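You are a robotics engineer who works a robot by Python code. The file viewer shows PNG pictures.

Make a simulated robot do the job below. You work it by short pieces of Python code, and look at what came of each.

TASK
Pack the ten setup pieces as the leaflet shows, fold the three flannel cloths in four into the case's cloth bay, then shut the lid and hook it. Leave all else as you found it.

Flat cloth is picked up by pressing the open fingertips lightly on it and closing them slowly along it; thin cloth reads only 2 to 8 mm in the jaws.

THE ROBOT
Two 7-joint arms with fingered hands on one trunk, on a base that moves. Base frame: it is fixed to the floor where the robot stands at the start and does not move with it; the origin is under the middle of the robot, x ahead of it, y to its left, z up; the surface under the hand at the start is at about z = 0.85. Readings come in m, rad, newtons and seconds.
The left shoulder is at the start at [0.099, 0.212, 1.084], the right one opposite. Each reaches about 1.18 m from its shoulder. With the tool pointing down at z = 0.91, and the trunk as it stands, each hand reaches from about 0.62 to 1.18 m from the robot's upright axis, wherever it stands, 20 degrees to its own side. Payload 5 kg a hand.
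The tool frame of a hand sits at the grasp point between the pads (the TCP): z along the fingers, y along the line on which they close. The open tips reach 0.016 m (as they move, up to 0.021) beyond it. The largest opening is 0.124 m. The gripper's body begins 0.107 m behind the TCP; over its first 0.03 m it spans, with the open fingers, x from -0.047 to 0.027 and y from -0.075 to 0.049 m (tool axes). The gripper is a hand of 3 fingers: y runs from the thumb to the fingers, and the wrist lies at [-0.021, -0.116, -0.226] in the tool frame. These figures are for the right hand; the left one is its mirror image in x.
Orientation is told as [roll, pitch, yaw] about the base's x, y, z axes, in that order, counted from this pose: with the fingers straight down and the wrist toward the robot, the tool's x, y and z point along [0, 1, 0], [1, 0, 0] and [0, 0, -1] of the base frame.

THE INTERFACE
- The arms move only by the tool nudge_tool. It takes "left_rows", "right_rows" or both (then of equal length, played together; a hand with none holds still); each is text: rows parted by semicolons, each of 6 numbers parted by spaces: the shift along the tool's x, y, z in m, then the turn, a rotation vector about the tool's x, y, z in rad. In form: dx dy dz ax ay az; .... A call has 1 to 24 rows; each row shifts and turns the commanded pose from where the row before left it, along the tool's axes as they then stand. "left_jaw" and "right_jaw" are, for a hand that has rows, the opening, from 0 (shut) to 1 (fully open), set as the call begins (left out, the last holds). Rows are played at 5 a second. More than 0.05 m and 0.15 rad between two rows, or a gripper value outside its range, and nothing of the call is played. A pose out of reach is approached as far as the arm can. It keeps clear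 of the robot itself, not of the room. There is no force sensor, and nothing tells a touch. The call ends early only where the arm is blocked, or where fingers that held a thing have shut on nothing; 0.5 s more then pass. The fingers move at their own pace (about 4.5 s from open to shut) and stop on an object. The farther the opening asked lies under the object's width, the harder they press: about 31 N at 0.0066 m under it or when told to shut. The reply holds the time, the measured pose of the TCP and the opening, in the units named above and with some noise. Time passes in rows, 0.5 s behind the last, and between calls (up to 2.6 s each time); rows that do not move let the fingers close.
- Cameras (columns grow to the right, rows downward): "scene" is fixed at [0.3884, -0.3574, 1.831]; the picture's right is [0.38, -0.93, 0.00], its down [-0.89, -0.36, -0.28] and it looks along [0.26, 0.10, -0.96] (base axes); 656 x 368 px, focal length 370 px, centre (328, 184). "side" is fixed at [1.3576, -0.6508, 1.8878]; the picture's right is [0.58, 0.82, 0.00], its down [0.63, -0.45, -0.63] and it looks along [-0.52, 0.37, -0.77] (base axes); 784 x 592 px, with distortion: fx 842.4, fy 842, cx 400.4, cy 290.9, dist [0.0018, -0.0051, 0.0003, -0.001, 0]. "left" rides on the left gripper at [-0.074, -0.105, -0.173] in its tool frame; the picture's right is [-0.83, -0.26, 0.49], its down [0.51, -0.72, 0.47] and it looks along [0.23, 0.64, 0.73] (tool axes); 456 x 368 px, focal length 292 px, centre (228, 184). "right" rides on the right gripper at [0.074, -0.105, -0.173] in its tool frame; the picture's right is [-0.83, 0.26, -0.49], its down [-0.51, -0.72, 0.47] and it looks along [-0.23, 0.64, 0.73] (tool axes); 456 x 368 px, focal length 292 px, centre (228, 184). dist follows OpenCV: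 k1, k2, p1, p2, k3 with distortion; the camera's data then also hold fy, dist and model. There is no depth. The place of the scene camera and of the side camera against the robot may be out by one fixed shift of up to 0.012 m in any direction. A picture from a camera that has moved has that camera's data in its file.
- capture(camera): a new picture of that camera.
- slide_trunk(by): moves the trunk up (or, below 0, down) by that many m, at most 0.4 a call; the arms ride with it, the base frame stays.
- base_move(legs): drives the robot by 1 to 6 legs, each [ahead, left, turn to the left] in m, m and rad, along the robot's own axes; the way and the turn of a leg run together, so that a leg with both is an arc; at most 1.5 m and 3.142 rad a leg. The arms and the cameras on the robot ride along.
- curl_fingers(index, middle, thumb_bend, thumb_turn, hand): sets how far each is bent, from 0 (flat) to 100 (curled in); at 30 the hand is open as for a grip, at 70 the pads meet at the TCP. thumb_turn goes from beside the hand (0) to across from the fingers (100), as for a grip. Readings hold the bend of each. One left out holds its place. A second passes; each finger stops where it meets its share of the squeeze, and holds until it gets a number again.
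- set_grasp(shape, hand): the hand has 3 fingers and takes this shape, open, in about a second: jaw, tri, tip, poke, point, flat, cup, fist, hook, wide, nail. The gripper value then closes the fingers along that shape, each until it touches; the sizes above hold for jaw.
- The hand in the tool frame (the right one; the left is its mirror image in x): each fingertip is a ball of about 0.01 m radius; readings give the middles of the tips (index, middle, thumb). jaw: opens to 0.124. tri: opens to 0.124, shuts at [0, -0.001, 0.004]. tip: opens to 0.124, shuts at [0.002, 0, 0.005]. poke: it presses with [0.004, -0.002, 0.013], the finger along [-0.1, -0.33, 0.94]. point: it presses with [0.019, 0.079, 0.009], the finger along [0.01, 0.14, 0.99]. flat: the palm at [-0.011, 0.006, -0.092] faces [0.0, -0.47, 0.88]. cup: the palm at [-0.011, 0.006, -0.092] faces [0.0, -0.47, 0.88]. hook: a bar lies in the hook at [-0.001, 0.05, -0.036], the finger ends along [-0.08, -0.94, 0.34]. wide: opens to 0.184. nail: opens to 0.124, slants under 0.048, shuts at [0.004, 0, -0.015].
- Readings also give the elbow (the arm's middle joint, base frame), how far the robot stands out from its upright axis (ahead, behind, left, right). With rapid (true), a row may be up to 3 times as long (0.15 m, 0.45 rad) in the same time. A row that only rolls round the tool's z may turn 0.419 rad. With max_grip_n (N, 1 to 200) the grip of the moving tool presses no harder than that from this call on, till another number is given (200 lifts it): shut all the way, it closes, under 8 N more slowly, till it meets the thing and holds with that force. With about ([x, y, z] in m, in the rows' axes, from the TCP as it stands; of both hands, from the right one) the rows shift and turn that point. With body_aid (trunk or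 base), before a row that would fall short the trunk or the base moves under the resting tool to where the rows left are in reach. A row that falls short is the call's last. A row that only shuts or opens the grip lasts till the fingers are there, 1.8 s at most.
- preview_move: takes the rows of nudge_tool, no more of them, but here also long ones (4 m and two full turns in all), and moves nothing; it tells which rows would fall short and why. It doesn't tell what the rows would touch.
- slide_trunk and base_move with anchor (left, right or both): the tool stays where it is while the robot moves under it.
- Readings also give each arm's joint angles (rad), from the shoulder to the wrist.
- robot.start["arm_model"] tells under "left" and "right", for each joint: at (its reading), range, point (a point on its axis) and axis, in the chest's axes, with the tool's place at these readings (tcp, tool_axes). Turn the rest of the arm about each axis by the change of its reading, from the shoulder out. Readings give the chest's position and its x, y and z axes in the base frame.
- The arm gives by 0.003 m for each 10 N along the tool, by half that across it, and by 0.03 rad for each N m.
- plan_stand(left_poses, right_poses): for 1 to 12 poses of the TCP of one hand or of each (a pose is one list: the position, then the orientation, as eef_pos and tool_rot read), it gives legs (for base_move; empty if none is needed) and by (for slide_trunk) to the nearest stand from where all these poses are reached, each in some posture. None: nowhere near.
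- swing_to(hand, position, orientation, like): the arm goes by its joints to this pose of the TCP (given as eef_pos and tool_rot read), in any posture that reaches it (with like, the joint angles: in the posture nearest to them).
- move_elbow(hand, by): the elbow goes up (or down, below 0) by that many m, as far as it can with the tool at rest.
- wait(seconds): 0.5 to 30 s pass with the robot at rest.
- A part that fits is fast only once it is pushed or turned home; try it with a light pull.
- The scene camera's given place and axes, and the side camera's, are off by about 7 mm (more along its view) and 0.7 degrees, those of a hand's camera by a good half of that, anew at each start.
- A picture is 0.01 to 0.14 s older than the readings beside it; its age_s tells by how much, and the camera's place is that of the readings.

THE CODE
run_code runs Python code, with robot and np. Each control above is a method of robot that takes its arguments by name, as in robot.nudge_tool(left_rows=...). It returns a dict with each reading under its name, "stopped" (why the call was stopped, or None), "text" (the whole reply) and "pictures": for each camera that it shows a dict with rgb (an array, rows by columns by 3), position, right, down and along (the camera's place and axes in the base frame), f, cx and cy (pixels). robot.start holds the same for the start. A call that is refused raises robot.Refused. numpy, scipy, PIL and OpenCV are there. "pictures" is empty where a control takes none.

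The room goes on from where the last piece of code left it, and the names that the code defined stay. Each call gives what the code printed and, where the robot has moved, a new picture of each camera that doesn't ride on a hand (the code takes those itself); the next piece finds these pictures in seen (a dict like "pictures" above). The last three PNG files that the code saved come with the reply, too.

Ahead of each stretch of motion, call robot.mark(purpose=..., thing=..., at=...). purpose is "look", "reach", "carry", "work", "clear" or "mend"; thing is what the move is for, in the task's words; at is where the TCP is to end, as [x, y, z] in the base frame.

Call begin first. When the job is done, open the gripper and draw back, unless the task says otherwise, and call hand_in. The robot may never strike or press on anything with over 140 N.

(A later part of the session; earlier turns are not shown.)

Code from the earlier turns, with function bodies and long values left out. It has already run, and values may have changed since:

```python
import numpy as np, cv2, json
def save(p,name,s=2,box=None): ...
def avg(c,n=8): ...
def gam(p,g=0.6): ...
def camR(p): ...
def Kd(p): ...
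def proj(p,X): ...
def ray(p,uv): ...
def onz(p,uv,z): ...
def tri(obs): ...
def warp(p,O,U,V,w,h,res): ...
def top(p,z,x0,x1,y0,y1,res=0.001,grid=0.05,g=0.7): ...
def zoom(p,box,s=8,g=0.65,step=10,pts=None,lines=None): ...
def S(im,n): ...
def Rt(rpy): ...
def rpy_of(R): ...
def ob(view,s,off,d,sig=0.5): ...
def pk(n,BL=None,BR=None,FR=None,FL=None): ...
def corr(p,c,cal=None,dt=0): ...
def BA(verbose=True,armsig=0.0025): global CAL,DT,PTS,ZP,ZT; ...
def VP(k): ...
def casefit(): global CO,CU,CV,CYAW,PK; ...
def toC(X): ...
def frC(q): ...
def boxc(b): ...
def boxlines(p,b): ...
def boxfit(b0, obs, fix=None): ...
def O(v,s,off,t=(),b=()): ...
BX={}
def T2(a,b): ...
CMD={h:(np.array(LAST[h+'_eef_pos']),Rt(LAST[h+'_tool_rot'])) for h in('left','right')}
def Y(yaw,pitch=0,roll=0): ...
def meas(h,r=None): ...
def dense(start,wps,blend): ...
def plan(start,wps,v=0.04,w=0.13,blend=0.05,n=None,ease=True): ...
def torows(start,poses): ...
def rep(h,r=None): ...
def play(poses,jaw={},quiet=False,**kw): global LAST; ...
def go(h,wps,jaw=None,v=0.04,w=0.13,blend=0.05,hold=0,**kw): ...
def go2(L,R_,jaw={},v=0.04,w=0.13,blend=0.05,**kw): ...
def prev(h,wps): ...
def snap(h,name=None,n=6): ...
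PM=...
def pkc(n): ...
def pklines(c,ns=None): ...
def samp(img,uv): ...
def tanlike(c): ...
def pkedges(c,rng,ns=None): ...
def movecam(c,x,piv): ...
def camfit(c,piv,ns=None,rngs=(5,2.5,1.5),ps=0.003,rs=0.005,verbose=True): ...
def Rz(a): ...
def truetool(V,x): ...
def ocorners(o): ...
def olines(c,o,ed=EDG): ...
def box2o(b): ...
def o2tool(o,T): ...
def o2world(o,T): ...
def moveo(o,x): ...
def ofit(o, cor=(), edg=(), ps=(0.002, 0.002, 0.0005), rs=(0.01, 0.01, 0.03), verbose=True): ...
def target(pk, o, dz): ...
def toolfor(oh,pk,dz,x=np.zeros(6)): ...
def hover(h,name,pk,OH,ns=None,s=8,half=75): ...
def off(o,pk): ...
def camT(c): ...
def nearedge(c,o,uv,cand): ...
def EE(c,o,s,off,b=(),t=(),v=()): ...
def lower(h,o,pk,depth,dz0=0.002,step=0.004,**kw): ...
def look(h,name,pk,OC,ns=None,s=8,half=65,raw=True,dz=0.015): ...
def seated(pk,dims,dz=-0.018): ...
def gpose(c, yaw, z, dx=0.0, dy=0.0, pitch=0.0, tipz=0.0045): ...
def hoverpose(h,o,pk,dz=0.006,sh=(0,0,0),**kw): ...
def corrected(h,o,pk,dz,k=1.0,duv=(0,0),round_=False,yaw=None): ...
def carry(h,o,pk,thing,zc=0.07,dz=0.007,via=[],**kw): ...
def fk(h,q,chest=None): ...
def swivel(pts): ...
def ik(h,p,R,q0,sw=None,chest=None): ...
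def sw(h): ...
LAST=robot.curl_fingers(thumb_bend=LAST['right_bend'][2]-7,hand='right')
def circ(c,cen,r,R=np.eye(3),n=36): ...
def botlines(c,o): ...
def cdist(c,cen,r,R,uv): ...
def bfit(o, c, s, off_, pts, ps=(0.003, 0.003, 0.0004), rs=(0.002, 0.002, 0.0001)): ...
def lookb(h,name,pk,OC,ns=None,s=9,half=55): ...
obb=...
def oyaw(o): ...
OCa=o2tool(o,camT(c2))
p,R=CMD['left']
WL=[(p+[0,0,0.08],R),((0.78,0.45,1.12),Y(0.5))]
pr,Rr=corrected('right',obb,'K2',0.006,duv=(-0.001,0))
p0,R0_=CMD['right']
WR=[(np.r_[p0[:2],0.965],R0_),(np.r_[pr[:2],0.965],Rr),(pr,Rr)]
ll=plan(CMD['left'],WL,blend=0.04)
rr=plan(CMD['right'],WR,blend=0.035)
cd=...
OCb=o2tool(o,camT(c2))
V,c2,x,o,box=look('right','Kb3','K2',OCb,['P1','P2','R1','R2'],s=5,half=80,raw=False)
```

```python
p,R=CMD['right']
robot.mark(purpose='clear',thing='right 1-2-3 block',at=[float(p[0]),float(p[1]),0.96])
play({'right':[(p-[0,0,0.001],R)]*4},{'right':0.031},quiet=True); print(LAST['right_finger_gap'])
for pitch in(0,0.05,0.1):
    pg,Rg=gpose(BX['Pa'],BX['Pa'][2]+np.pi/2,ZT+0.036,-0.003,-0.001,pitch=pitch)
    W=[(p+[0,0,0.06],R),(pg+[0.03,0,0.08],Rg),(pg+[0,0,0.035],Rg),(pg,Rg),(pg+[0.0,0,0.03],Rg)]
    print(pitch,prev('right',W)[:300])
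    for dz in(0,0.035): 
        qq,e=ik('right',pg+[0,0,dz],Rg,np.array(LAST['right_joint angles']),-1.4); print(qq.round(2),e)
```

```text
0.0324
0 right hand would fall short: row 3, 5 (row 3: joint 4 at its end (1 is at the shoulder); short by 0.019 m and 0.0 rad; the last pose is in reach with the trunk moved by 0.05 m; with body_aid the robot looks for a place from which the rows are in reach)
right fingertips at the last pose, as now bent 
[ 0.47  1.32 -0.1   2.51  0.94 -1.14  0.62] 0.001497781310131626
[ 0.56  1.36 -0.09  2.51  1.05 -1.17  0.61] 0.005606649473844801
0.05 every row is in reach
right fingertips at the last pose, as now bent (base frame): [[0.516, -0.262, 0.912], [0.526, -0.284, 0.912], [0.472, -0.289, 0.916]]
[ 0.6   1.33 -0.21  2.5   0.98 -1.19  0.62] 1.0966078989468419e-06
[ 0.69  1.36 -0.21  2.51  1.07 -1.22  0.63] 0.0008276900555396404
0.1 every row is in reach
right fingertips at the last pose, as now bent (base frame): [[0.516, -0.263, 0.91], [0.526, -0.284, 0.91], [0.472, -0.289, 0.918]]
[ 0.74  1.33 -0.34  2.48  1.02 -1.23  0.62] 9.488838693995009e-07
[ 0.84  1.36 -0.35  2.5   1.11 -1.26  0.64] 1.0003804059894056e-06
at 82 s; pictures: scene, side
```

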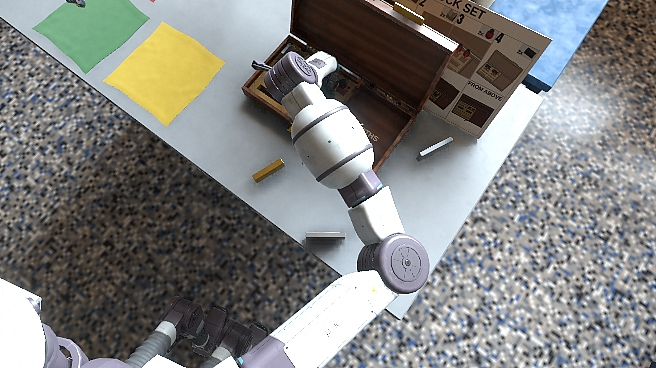

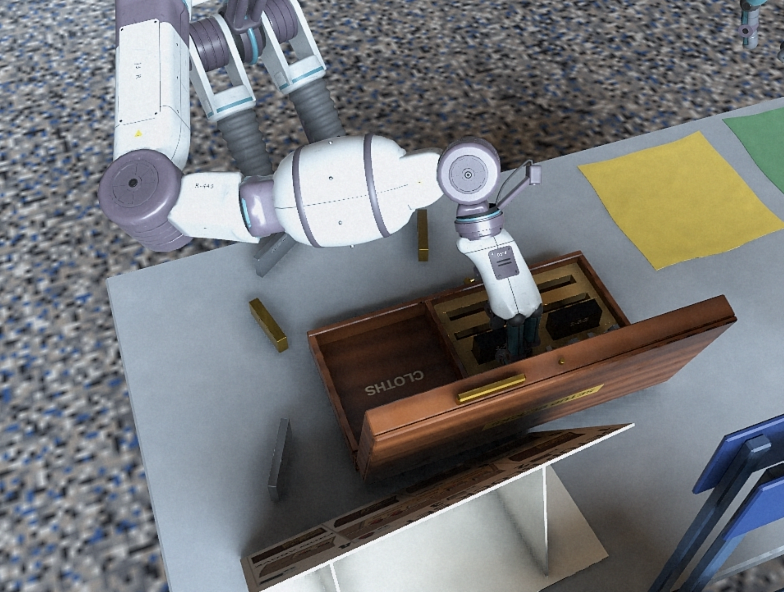

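```python
pg,Rg=gpose(BX['Pa'],BX['Pa'][2]+np.pi/2,ZT+0.036,-0.003,-0.001,pitch=0.09)
robot.mark(purpose='reach',thing='near parallel',at=[float(a) for a in pg])
go('right',[(p+[0,0,0.06],R),(pg+[0.015,0,0.075],Rg),(pg+[0,0,0.035],Rg)],jaw=0.032,blend=0.03); print(sw('right'))
V=snap('right','Pa0'); c=corr(V['p'],'right')
PD=(0.100,0.011,0.044); o=box2o(np.r_[BX['Pa'][:3],PD])
S(zoom(c,(110,170,270,330),6,lines=olines(c,o)),'a.png')
```

```text
right pos [ 0.497  -0.279   0.9229] rpy [-0.007, 0.091, 0.377] err mm [ 0.3 -1.   0.5] rot err [-0.007 -0.002  0.002] gap 0.033 tips [[0.0081, 0.025, 0.0049], [-0.0158, 0.0253, 0.0054], [0.0002, -0.027, 0.0034]] q [1.408, 1.482, -0.976, 2.503, 1.107, -1.124, 0.707] elb [0.149, -0.686, 1.1661]
-1.5568872052777167
at 85 s; pictures: scene, side, a.png
```

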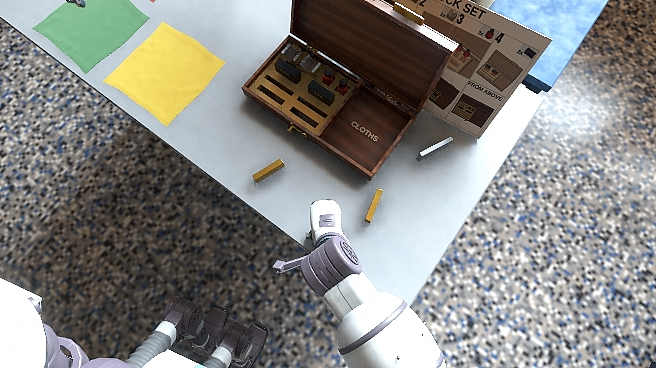

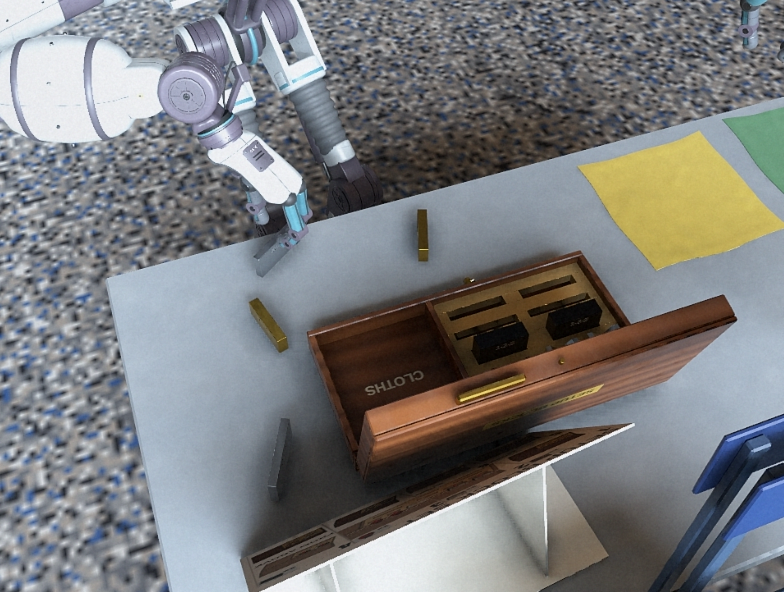

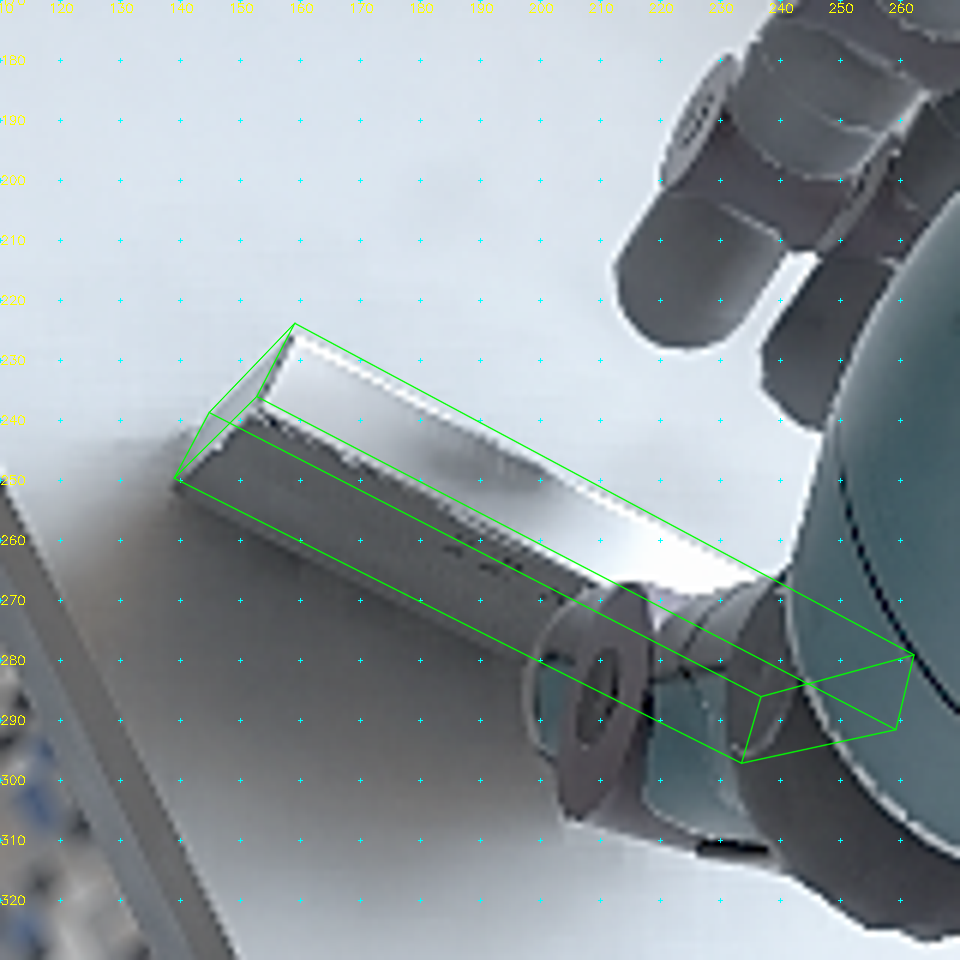

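```python
o=ofit(o,O(c,6,(110,170),[(294,334),(256,409)],[(173,487)]),EE(c,o,6,(110,170),t=[(600,585),(600,497)],b=[(525,670)]),ps=(.003,.003,.001),rs=(.004,.004,.03))
pg,Rg=gpose(o[0],oyaw(o)+np.pi/2,o[0][2]+0.036,-0.003,-0.001,pitch=0.09)
go('right',[(pg+[0,0,0.02],Rg),(pg,Rg)],v=0.018,blend=0.005,quiet=True)
play({'right':[CMD['right']]*2},{'right':0.0})
V=snap('right','Pa1'); c=corr(V['p'],'right')
S(zoom(c,(120,160,280,320),6,lines=olines(c,o)),'a.png')
```

```text
ofit d mm [-1.16 -1.12  0.07] rot [ 0.0001  0.0009 -0.0015] res px [ 0.  -0.  -0.  -0.2 -0.   0.2 -0.7  0.3 -0.1]
right pos [ 0.4958 -0.2794  0.8876] rpy [-0.007, 0.091, 0.377] err mm [ 0.2 -0.3  0.1] rot err [-0.007 -0.002  0.003] gap 0.009 tips [[0.0049, 0.0132, 0.004], [-0.0144, 0.0135, 0.0047], [-0.0011, -0.0134, 0.0033]] q [1.346, 1.475, -1.014, 2.491, 1.012, -1.072, 0.728] elb [0.1479, -0.6851, 1.159]
at 88 s; pictures: scene, side, a.png
```

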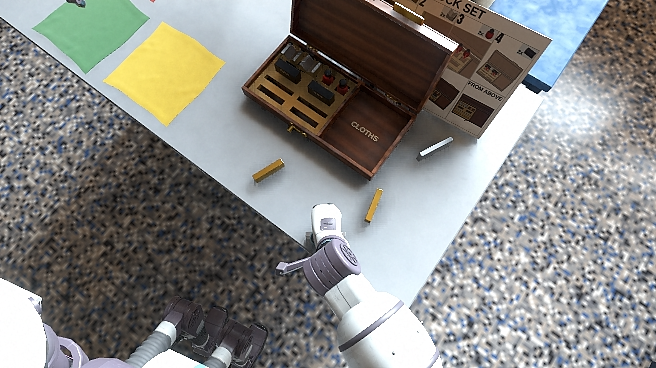

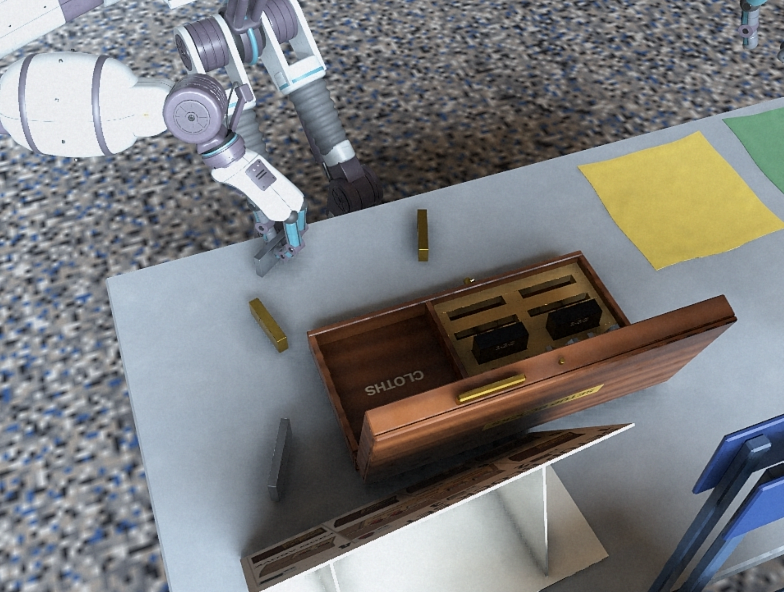

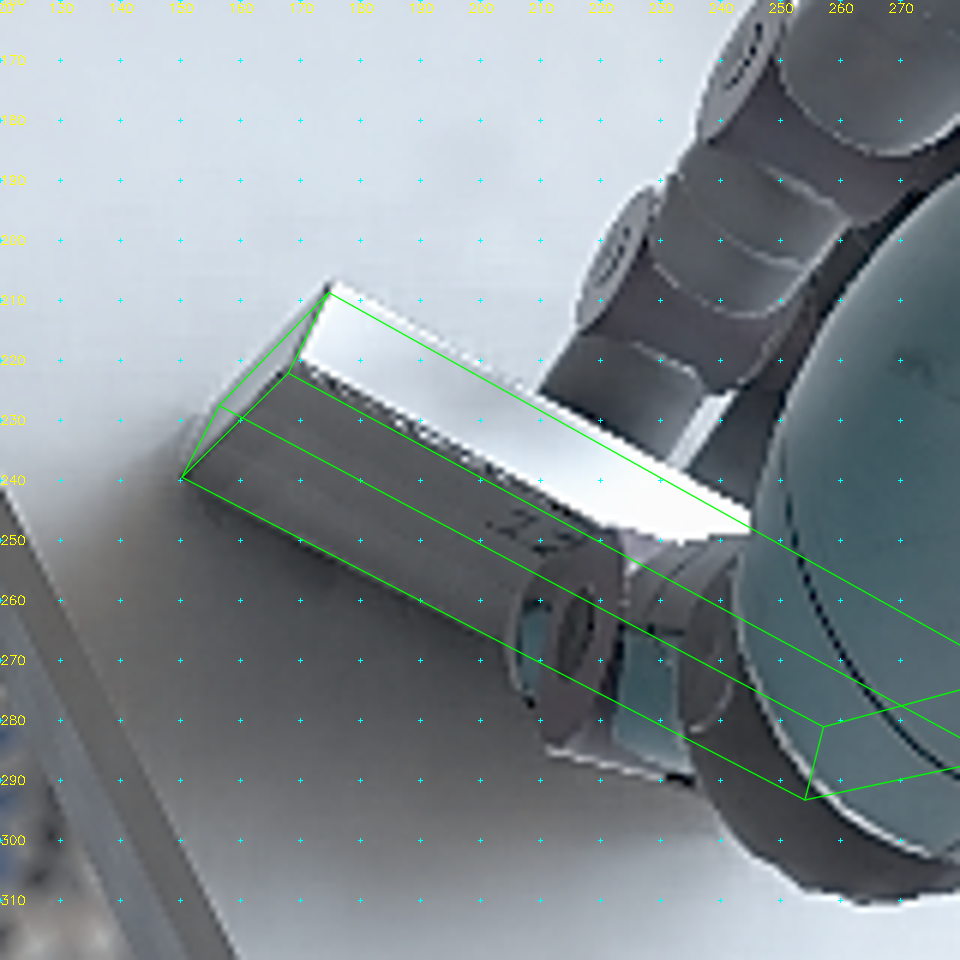

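```python
o=ofit(o,O(c,6,(120,160),[(331,281),(295,361)],[(183,474)]),EE(c,o,6,(120,160),t=[(590,526),(750,510),(545,394)],b=[(500,641)]),ps=(.002,.002,.0007),rs=(.04,.04,.03))
OC=o2tool(o,camT(c))
p,R=corrected('right',o,'P1',0.007,duv=(-0.001,-0.001)); p0,R0_=CMD['right']; print(p,rpy_of(R))
W=[(p0+[0.004,0,0.035],R0_),(p0+[0.07,0.05,0.08],R0_),(np.r_[p[:2],0.968],R),(p,R)]
t=prev('right',W); print(t[:200])
robot.mark(purpose='carry',thing='near parallel',at=[float(p[0]),float(p[1]),float(p[2]-0.019)])
def sideview(o,ns,box,s=8):
    cd=corr(avg('side'),'side'); cd,_,_=camfit(cd,frC([0,0.1,ZP]),ns,rs=0.0001,ps=0.001)
    S(zoom(cd,box,s,lines=olines(cd,o),step=0),'c.png'); return cd
if t.startswith('every') and go('right',W,blend=0.035):
    print(sw('right')); V,c2,x,o,box=look('right','Pa2','P1',OC,['P1','P2','R1','R2'],s=6,half=85,raw=False)
    cd=sideview(o,['P2','R1','R2'],(510,250,630,340))
```

```text
ofit d mm [0.28 0.17 0.18] rot [-0.0115  0.0288  0.0037] res px [ 0.3  0.  -0.2 -0.1 -0.1  0.2 -0.4 -0.9 -0.4 -0.7]
[0.84797156 0.01137096 0.92180878] [-1.30020327e-04  5.82161080e-02 -2.53085534e-01]
every row is in reach
right fingertips at the last pose, as now bent (base frame): [[0.861, 0.012, 0.916], [0.856, -0.007, 0.915], [0.835, 0.013, 0.919]]
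right pos [0.8476 0.0111 0.9218] rpy [-0.002, 0.058, -0.248] err mm [-0.4 -0.3 -0. ] rot err [-0.002  0.     0.005] gap 0.0081 tips [[0.0069, 0.0131, 0.0033], [-0.0144, 0.0135, 0.0047], [0.0005, -0.0135, 0.0027]] q [1.761, 0.368, -1.192, 1.569, 0.672, -1.651, 1.253] elb [0.5171, -0.353, 1.06]
-1.174969213660275
camfit n 230 inl 229 med 0.08 shift mm [1.27 2.45 0.57] rot [-0.0046  0.0027 -0.001 ] bias -0.22 sd [0.23 0.11 0.39 2.31 4.44 0.71]
box (120, 171, 290, 341)
offset from pocket (u,v,z) mm [0.13 1.52 7.33] yaw deg 0.06 tilt (u,v) deg [-0.06  0.05]
camfit n 113 inl 113 med 0.08 shift mm [ 0.09 -0.18  0.15] rot [0. 0. 0.] bias -0.14 sd [0.44 0.46 0.78 0.1  0.1  0.1 ]
at 92 s; pictures: scene, side, b.png, c.png
```

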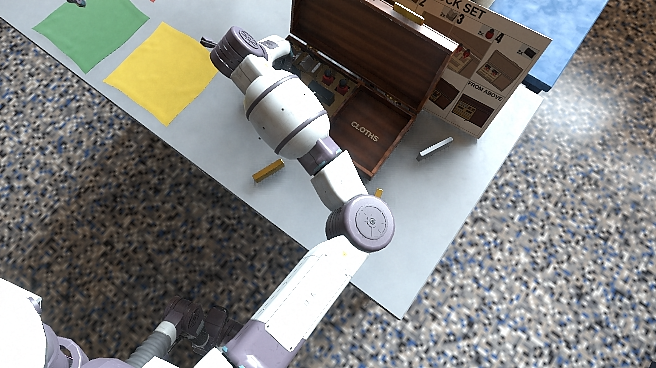

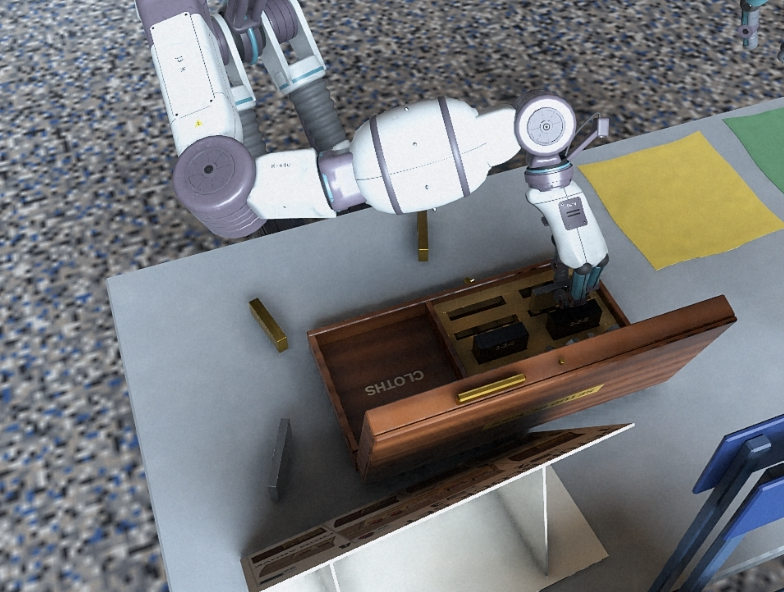

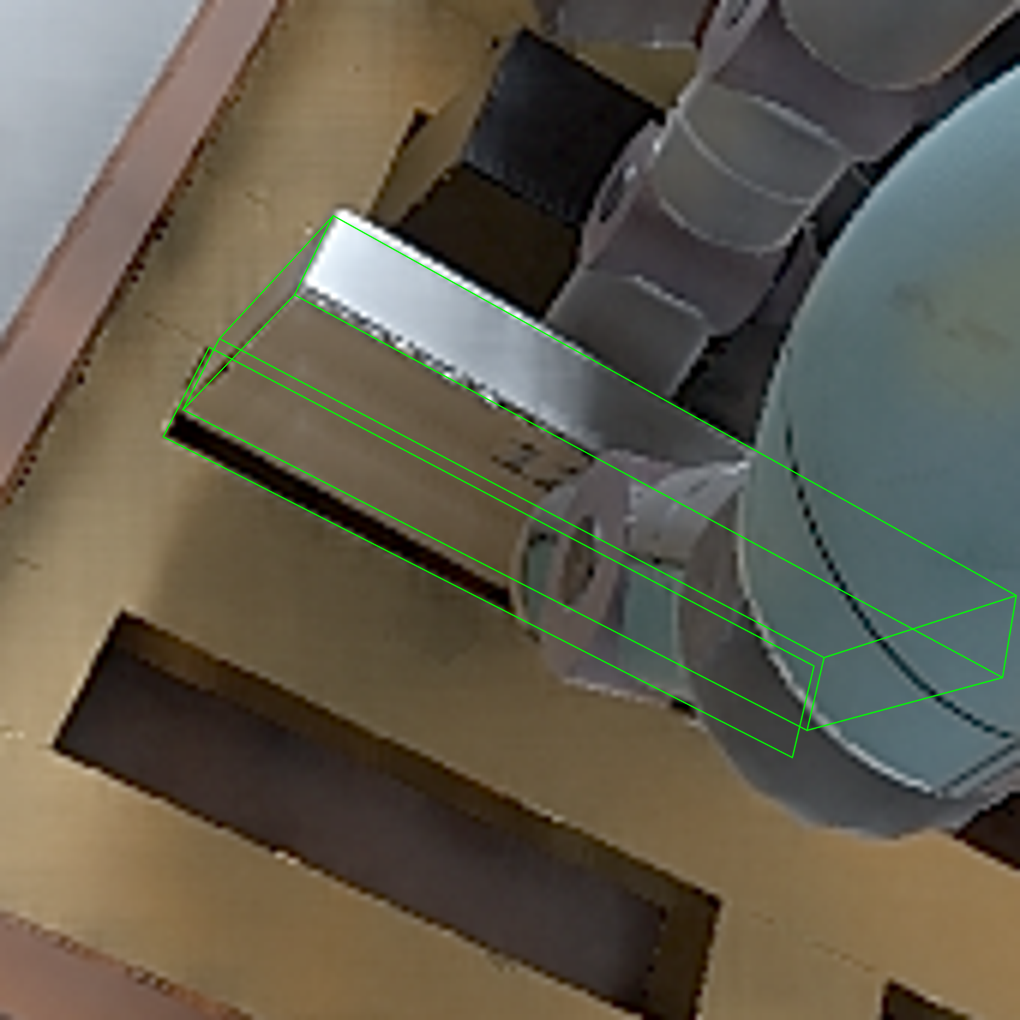

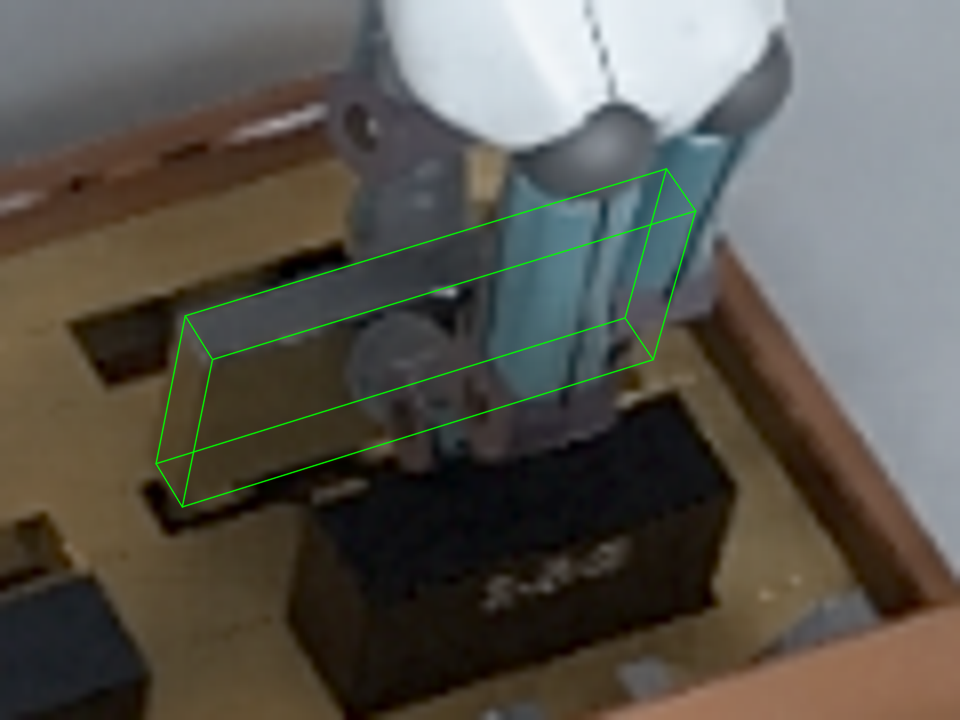

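```python
o=ofit(o,O(c2,6,box[:2],[(338,208),(298,289)],[(182,411)])+O(cd,8,(510,250),[(183,318),(208,364)],[(181,507)]),EE(c2,o,6,box[:2],b=[(508,586),(350,502)],t=[(750,449)]),ps=(.002,.002,.001)); off(o,'P1')
OC=o2tool(o,camT(c2))
lower('right',o,'P1',0.011,k=0.6,step=0.004)
V,c2,x,o,box=look('right','Pa3','P1',OC,['P2','R1','R2'],s=5,half=85,raw=False)
```

```text
ofit d mm [-0.65  0.19 -0.72] rot [ 0.0126  0.0221 -0.0111] res px [-0.2  0.6  0.1  0.  -0.2 -0.1 -0.   0.   0.1 -0.1 -0.4 -0.2 -0.3 -0.3
 -0. ]
offset from pocket (u,v,z) mm [-0.55  1.54  6.61] yaw deg -0.58 tilt (u,v) deg [ 1.34 -0.35]
right pos [0.8477 0.0107 0.9143] rpy [-0.012, 0.021, -0.244] err mm [ 0.1  0.7 10.1] rot err [-0.014 -0.02   0.004] gap 0.0081 tips [[0.0081, 0.0121, 0.0042], [-0.0166, 0.0116, 0.0042], [-0.0011, -0.0142, 0.0036]] q [1.749, 0.372, -1.206, 1.581, 0.632, -1.639, 1.26] elb [0.515, -0.3539, 1.054]
camfit n 223 inl 222 med 0.08 shift mm [1.13 2.47 0.89] rot [-0.0035 -0.001  -0.0015] bias -0.22 sd [0.19 0.12 0.42 2.18 3.91 0.71]
box (119, 172, 289, 342)
offset from pocket (u,v,z) mm [ 1.06  0.5  -0.59] yaw deg -0.34 tilt (u,v) deg [-0.88  0.14]
at 93 s; pictures: scene, side, b.png
```

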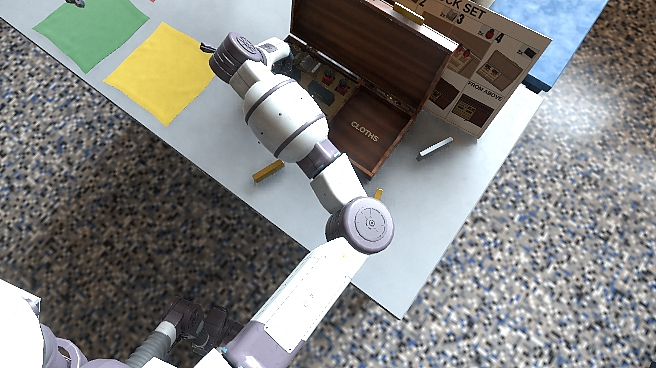

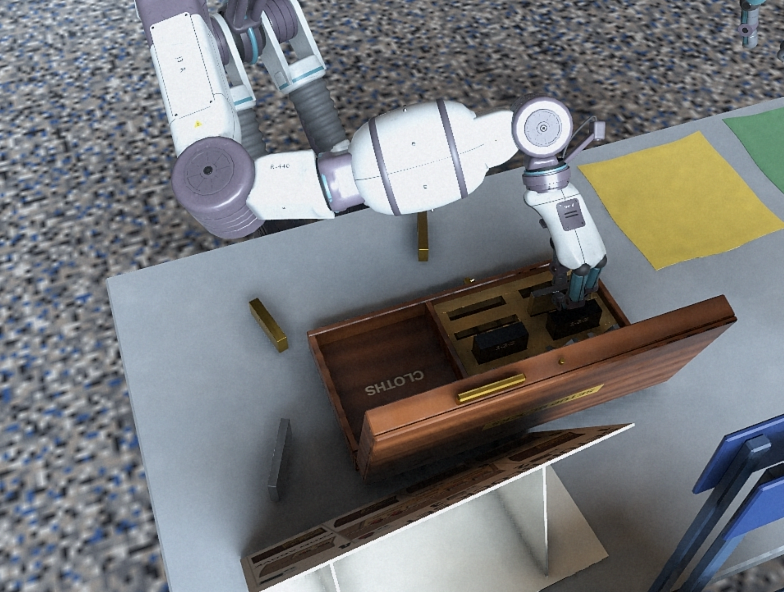

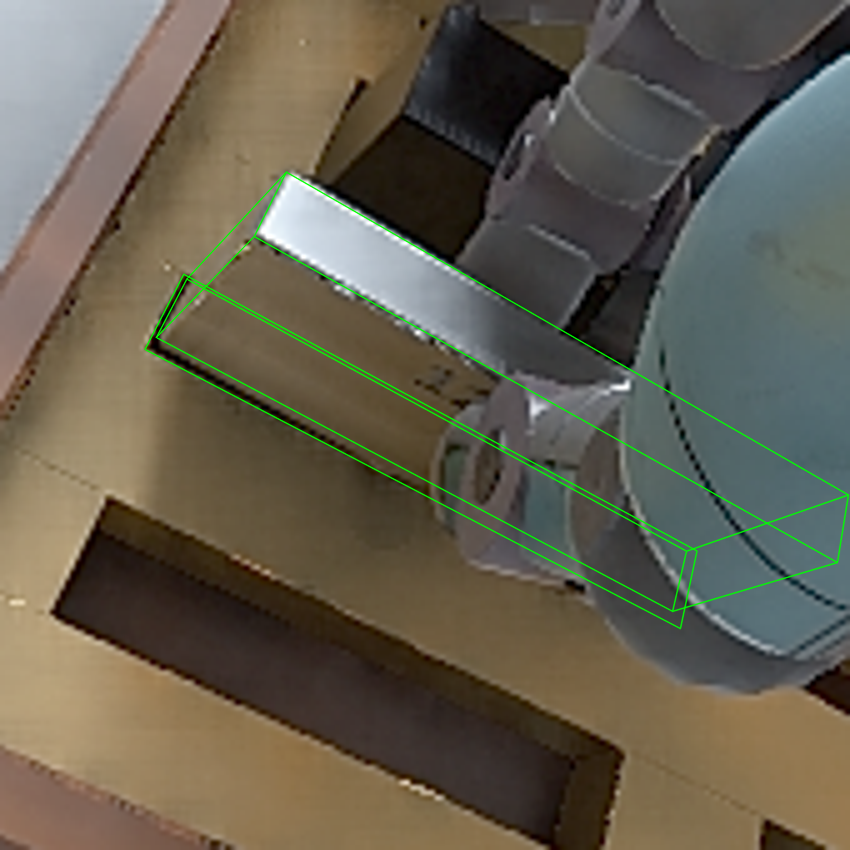

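```python
S(zoom(c2,(140,195,260,290),10,g=0.6),'a.png')
cd=sideview(o,['P2','R1','R2'],(515,270,605,330),s=12)
S(zoom(cd,(515,270,605,330),12,g=0.45,lines=pklines(cd,['P1'])),'b.png')
```

```text
camfit n 113 inl 113 med 0.07 shift mm [ 0.08 -0.18  0.13] rot [-0.  0. -0.] bias -0.13 sd [0.44 0.45 0.78 0.1  0.1  0.1 ]
at 93 s; pictures: a.png, c.png, b.png
```

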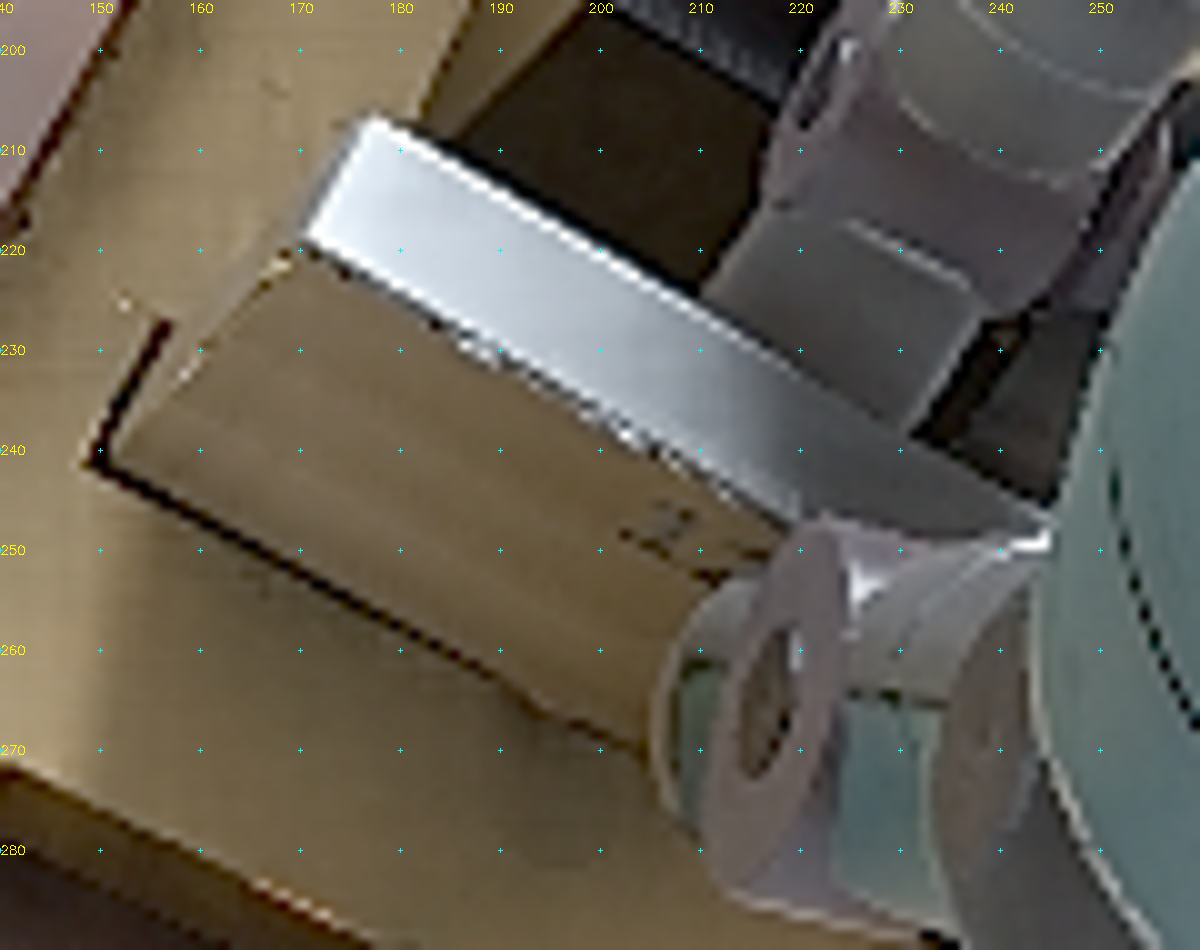

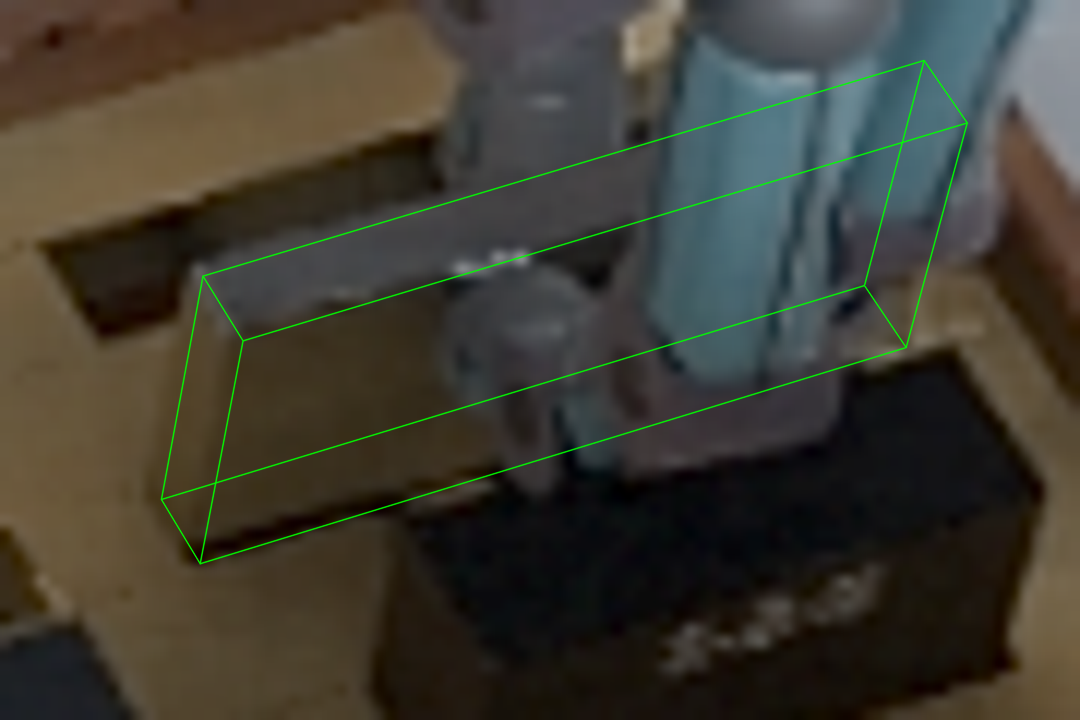

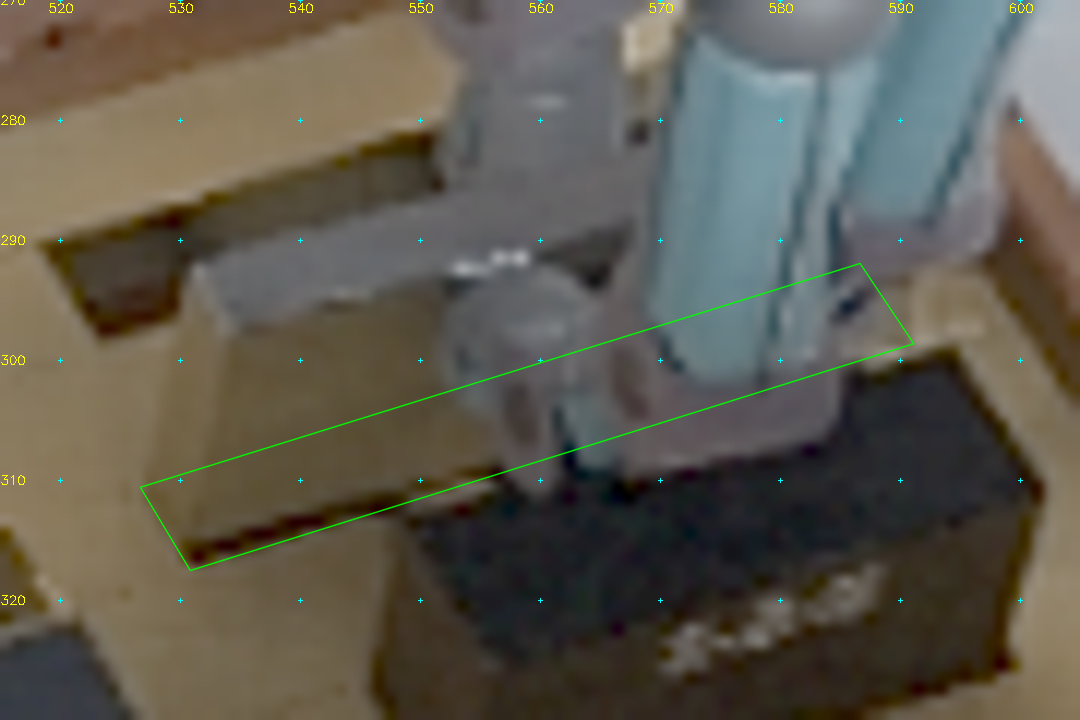

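```python
cor=O(c2,10,(140,195),[(371,113),(300,240)],[(112,457)])+O(cd,12,(515,270),[(196,265),(233,334)],[(188,549)])
def EX(c,s,off_,L): return [(c,np.array(u)/s+off_,e) for u,e in L]
print(proj(c2,ocorners(o)).round(0)); print(proj(cd,ocorners(o)).round(0))
edg=EE(c2,o,10,(140,195),b=[(300,560),(520,690),(640,742)],t=[(700,296),(1050,508),(790,520)])+EE(cd,o,12,(515,270),b=[(340,510),(490,466)],t=[(440,196),(600,234)])
print([e[2] for e in edg])
for L in(0.099,0.100,0.101,0.102):
  for Wd in (0.011,):
    o2=ofit((o[0],o[1],(L,Wd,0.044)),cor,edg,ps=(.003,.003,.003),rs=(.05,.05,.05)); off(o2,'P1'); print(((np.array([toC(X) for X in ocorners(o2)[:4]])-[PM['P1'][0],PM['P1'][1],ZP])*1e3).round(1).tolist())
print(PM['P1'])
```

```text
[[256. 282.]
 [253. 294.]
 [150. 239.]
 [156. 228.]
 [289. 271.]
 [286. 284.]
 [170. 219.]
 [176. 206.]]
[[532. 317.]
 [528. 312.]
 [587. 294.]
 [590. 299.]
 [535. 298.]
 [532. 293.]
 [592. 275.]
 [596. 280.]]
[(1, 2), (1, 2), (1, 2), (7, 4), (7, 4), (5, 6), (3, 0), (3, 0), (5, 6), (7, 4)]
ofit d mm [-1.35 -0.53 -0.17] rot [-0.0085  0.0286 -0.02  ] res px 0.19
offset from pocket (u,v,z) mm [-0.11 -0.34 -0.76] yaw deg -1.47 tilt (u,v) deg [0.6  1.02]
[[4.1, -50.0, 0.1], [-6.9, -49.7, 0.2], [-4.3, 49.3, -1.6], [6.7, 49.0, -1.7]]
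ofit d mm [-1.43 -0.85  0.14] rot [-0.0085  0.0275 -0.0162] res px 0.16
offset from pocket (u,v,z) mm [-0.11 -0.67 -0.46] yaw deg -1.25 tilt (u,v) deg [0.53 1.01]
[[4.3, -50.8, 0.4], [-6.7, -50.5, 0.5], [-4.5, 49.4, -1.3], [6.5, 49.2, -1.4]]
ofit d mm [-1.51 -1.2   0.38] rot [-0.0105  0.0278 -0.013 ] res px 0.2
offset from pocket (u,v,z) mm [-0.11 -1.03 -0.21] yaw deg -1.07 tilt (u,v) deg [0.52 1.12]
[[4.5, -51.6, 0.7], [-6.5, -51.4, 0.8], [-4.7, 49.6, -1.2], [6.3, 49.4, -1.2]]
ofit d mm [-1.65 -1.65  0.53] rot [-0.0122  0.0281 -0.0122] res px 0.26
offset from pocket (u,v,z) mm [-0.13 -1.5  -0.06] yaw deg -1.02 tilt (u,v) deg [0.52 1.22]
[[4.5, -52.6, 1.0], [-6.5, -52.4, 1.1], [-4.7, 49.6, -1.1], [6.3, 49.4, -1.2]]
(-0.0352, 0.1506, 0.0141, 0.10270000000000001)
at 93 s; pictures: none, as the robot has not moved
```

```python
o=ofit((o[0],o[1],PD),cor,edg,ps=(.003,.003,.003),rs=(.05,.05,.05),verbose=False); OC=o2tool(o,camT(c2))
p,R=CMD['right']
robot.mark(purpose='mend',thing='near parallel',at=[float(a) for a in p])
R2=Rz(np.radians(1.25))@R; p2=p+[0,0,0.0135]+0.0010*CV
play({'right':[(p+[0,0,0.006],R),(p+[0,0,0.012],R),(p2,R2),(p2,R2)]})
V,c2,x,o,box=look('right','Pa4','P1',OC,['P2','R1','R2'],s=5,half=85,raw=False)
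S(zoom(c2,(140,195,260,290),10,g=0.6,lines=olines(c2,o)),'b.png')
cd=sideview(o,['P2','R1','R2'],(515,270,605,330),s=12)
```

```text
right pos [0.8476 0.0104 0.9163] rpy [-0.007, 0.039, -0.227] err mm [-0.2 -0.6 -1.4] rot err [-0.004 -0.004 -0.001] gap 0.0078 tips [[0.0087, 0.0118, 0.0052], [-0.0163, 0.0128, 0.0038], [-0.0011, -0.0142, 0.0036]] q [1.751, 0.375, -1.194, 1.581, 0.653, -1.635, 1.239] elb [0.5138, -0.3561, 1.055]
camfit n 221 inl 220 med 0.09 shift mm [1.22 1.86 0.88] rot [-0.0004  0.0003  0.0011] bias -0.21 sd [0.19 0.12 0.42 2.12 3.95 0.67]
box (120, 174, 290, 344)
offset from pocket (u,v,z) mm [-0.9  -1.07  1.88] yaw deg -0.11 tilt (u,v) deg [1.67 0.55]
camfit n 112 inl 112 med 0.08 shift mm [ 0.08 -0.19  0.14] rot [0. 0. 0.] bias -0.14 sd [0.44 0.45 0.78 0.1  0.1  0.1 ]
at 94 s; pictures: scene, side, b.png, c.png
```

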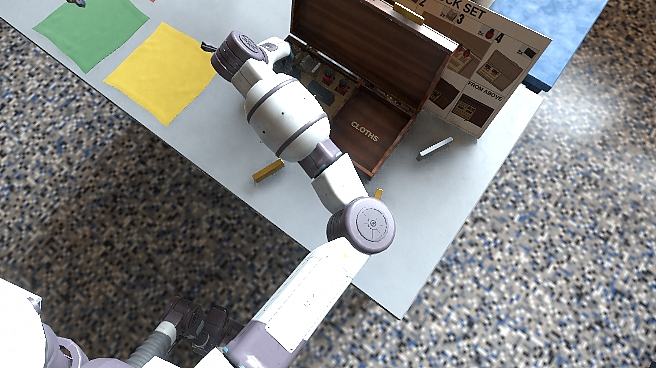

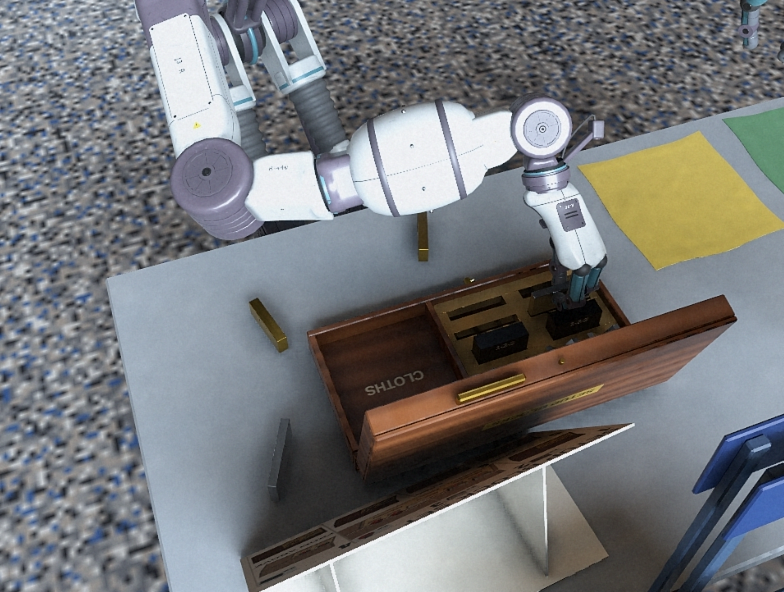

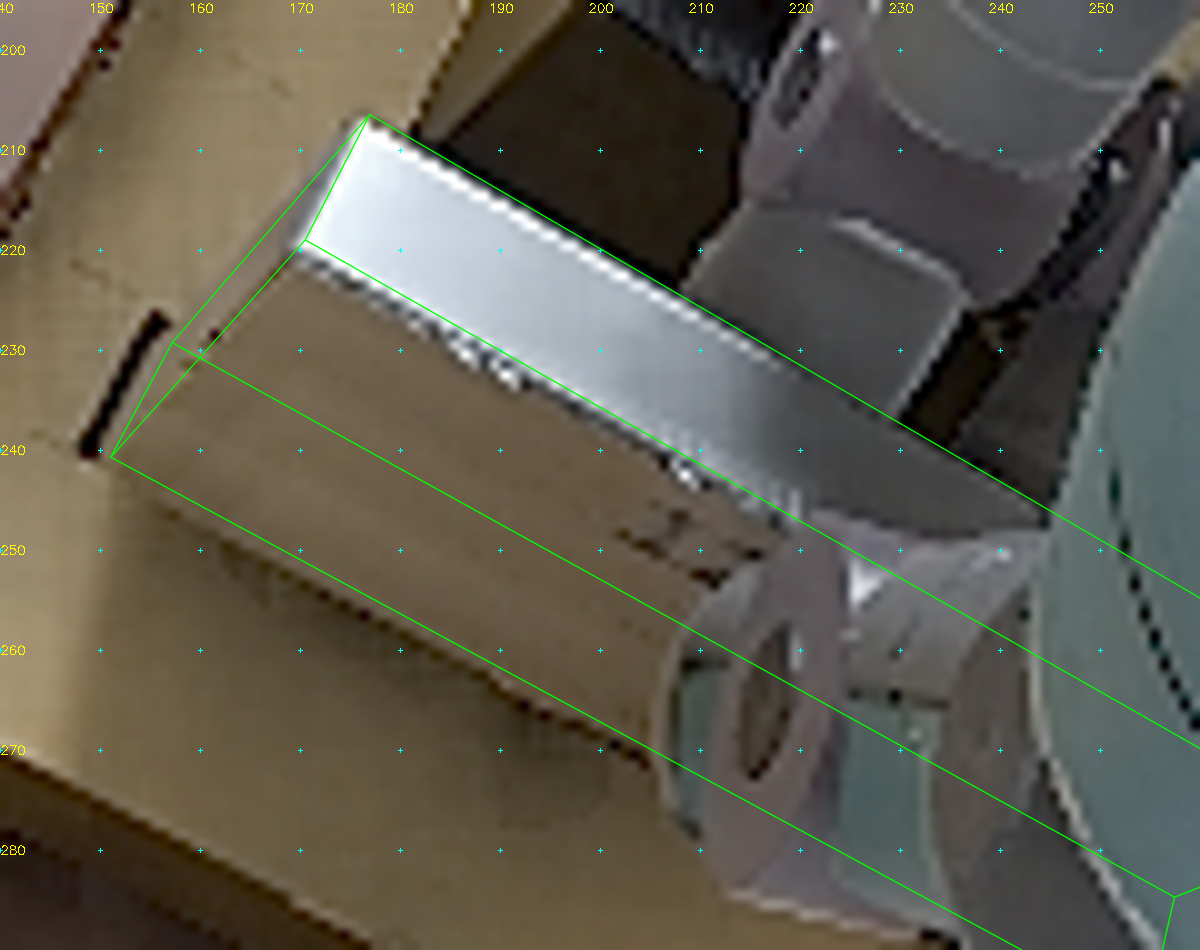

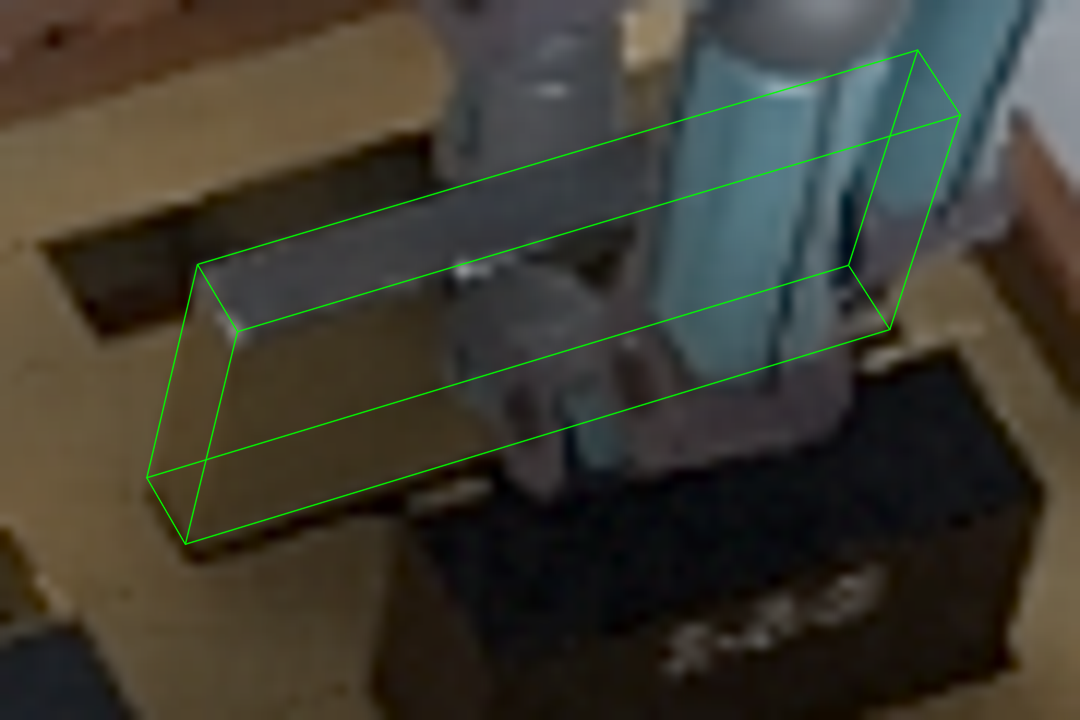

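```python
cor=O(c2,10,(140,195),[(364,122),(294,254)],[(107,468)])+O(cd,12,(515,270),[(196,268),(233,339)],[(186,547)])
edg=EE(c2,o,10,(140,195),b=[(200,523),(400,627),(640,751)],t=[(690,294),(1050,507),(790,523)])+EE(cd,o,12,(515,270),b=[(340,504),(490,458)],t=[(440,198),(600,233)])
o=ofit(o,cor,edg,ps=(.003,.003,.002),rs=(.05,.05,.05)); off(o,'P1')
def cornersoff(o,pk): print(((np.array([toC(X) for X in ocorners(o)[:4]])-[PM[pk][0],PM[pk][1],ZP])*1e3).round(1).tolist(),'half',PM[pk][2]*500,PM[pk][3]*500)
cornersoff(o,'P1')
S(zoom(c2,(140,195,260,290),10,g=0.6,lines=olines(c2,o)+pklines(c2,['P1'])),'b.png')
```

```text
ofit d mm [-0.23 -0.29 -0.91] rot [-0.0036  0.0108  0.0095] res px 0.25
offset from pocket (u,v,z) mm [-1.05 -1.4   0.97] yaw deg 0.44 tilt (u,v) deg [2.21 0.93]
[[4.8, -51.4, 1.5], [-6.2, -51.4, 2.0], [-6.9, 48.6, 0.4], [4.1, 48.6, -0.0]] half 7.05 51.35000000000001
at 94 s; pictures: b.png
```

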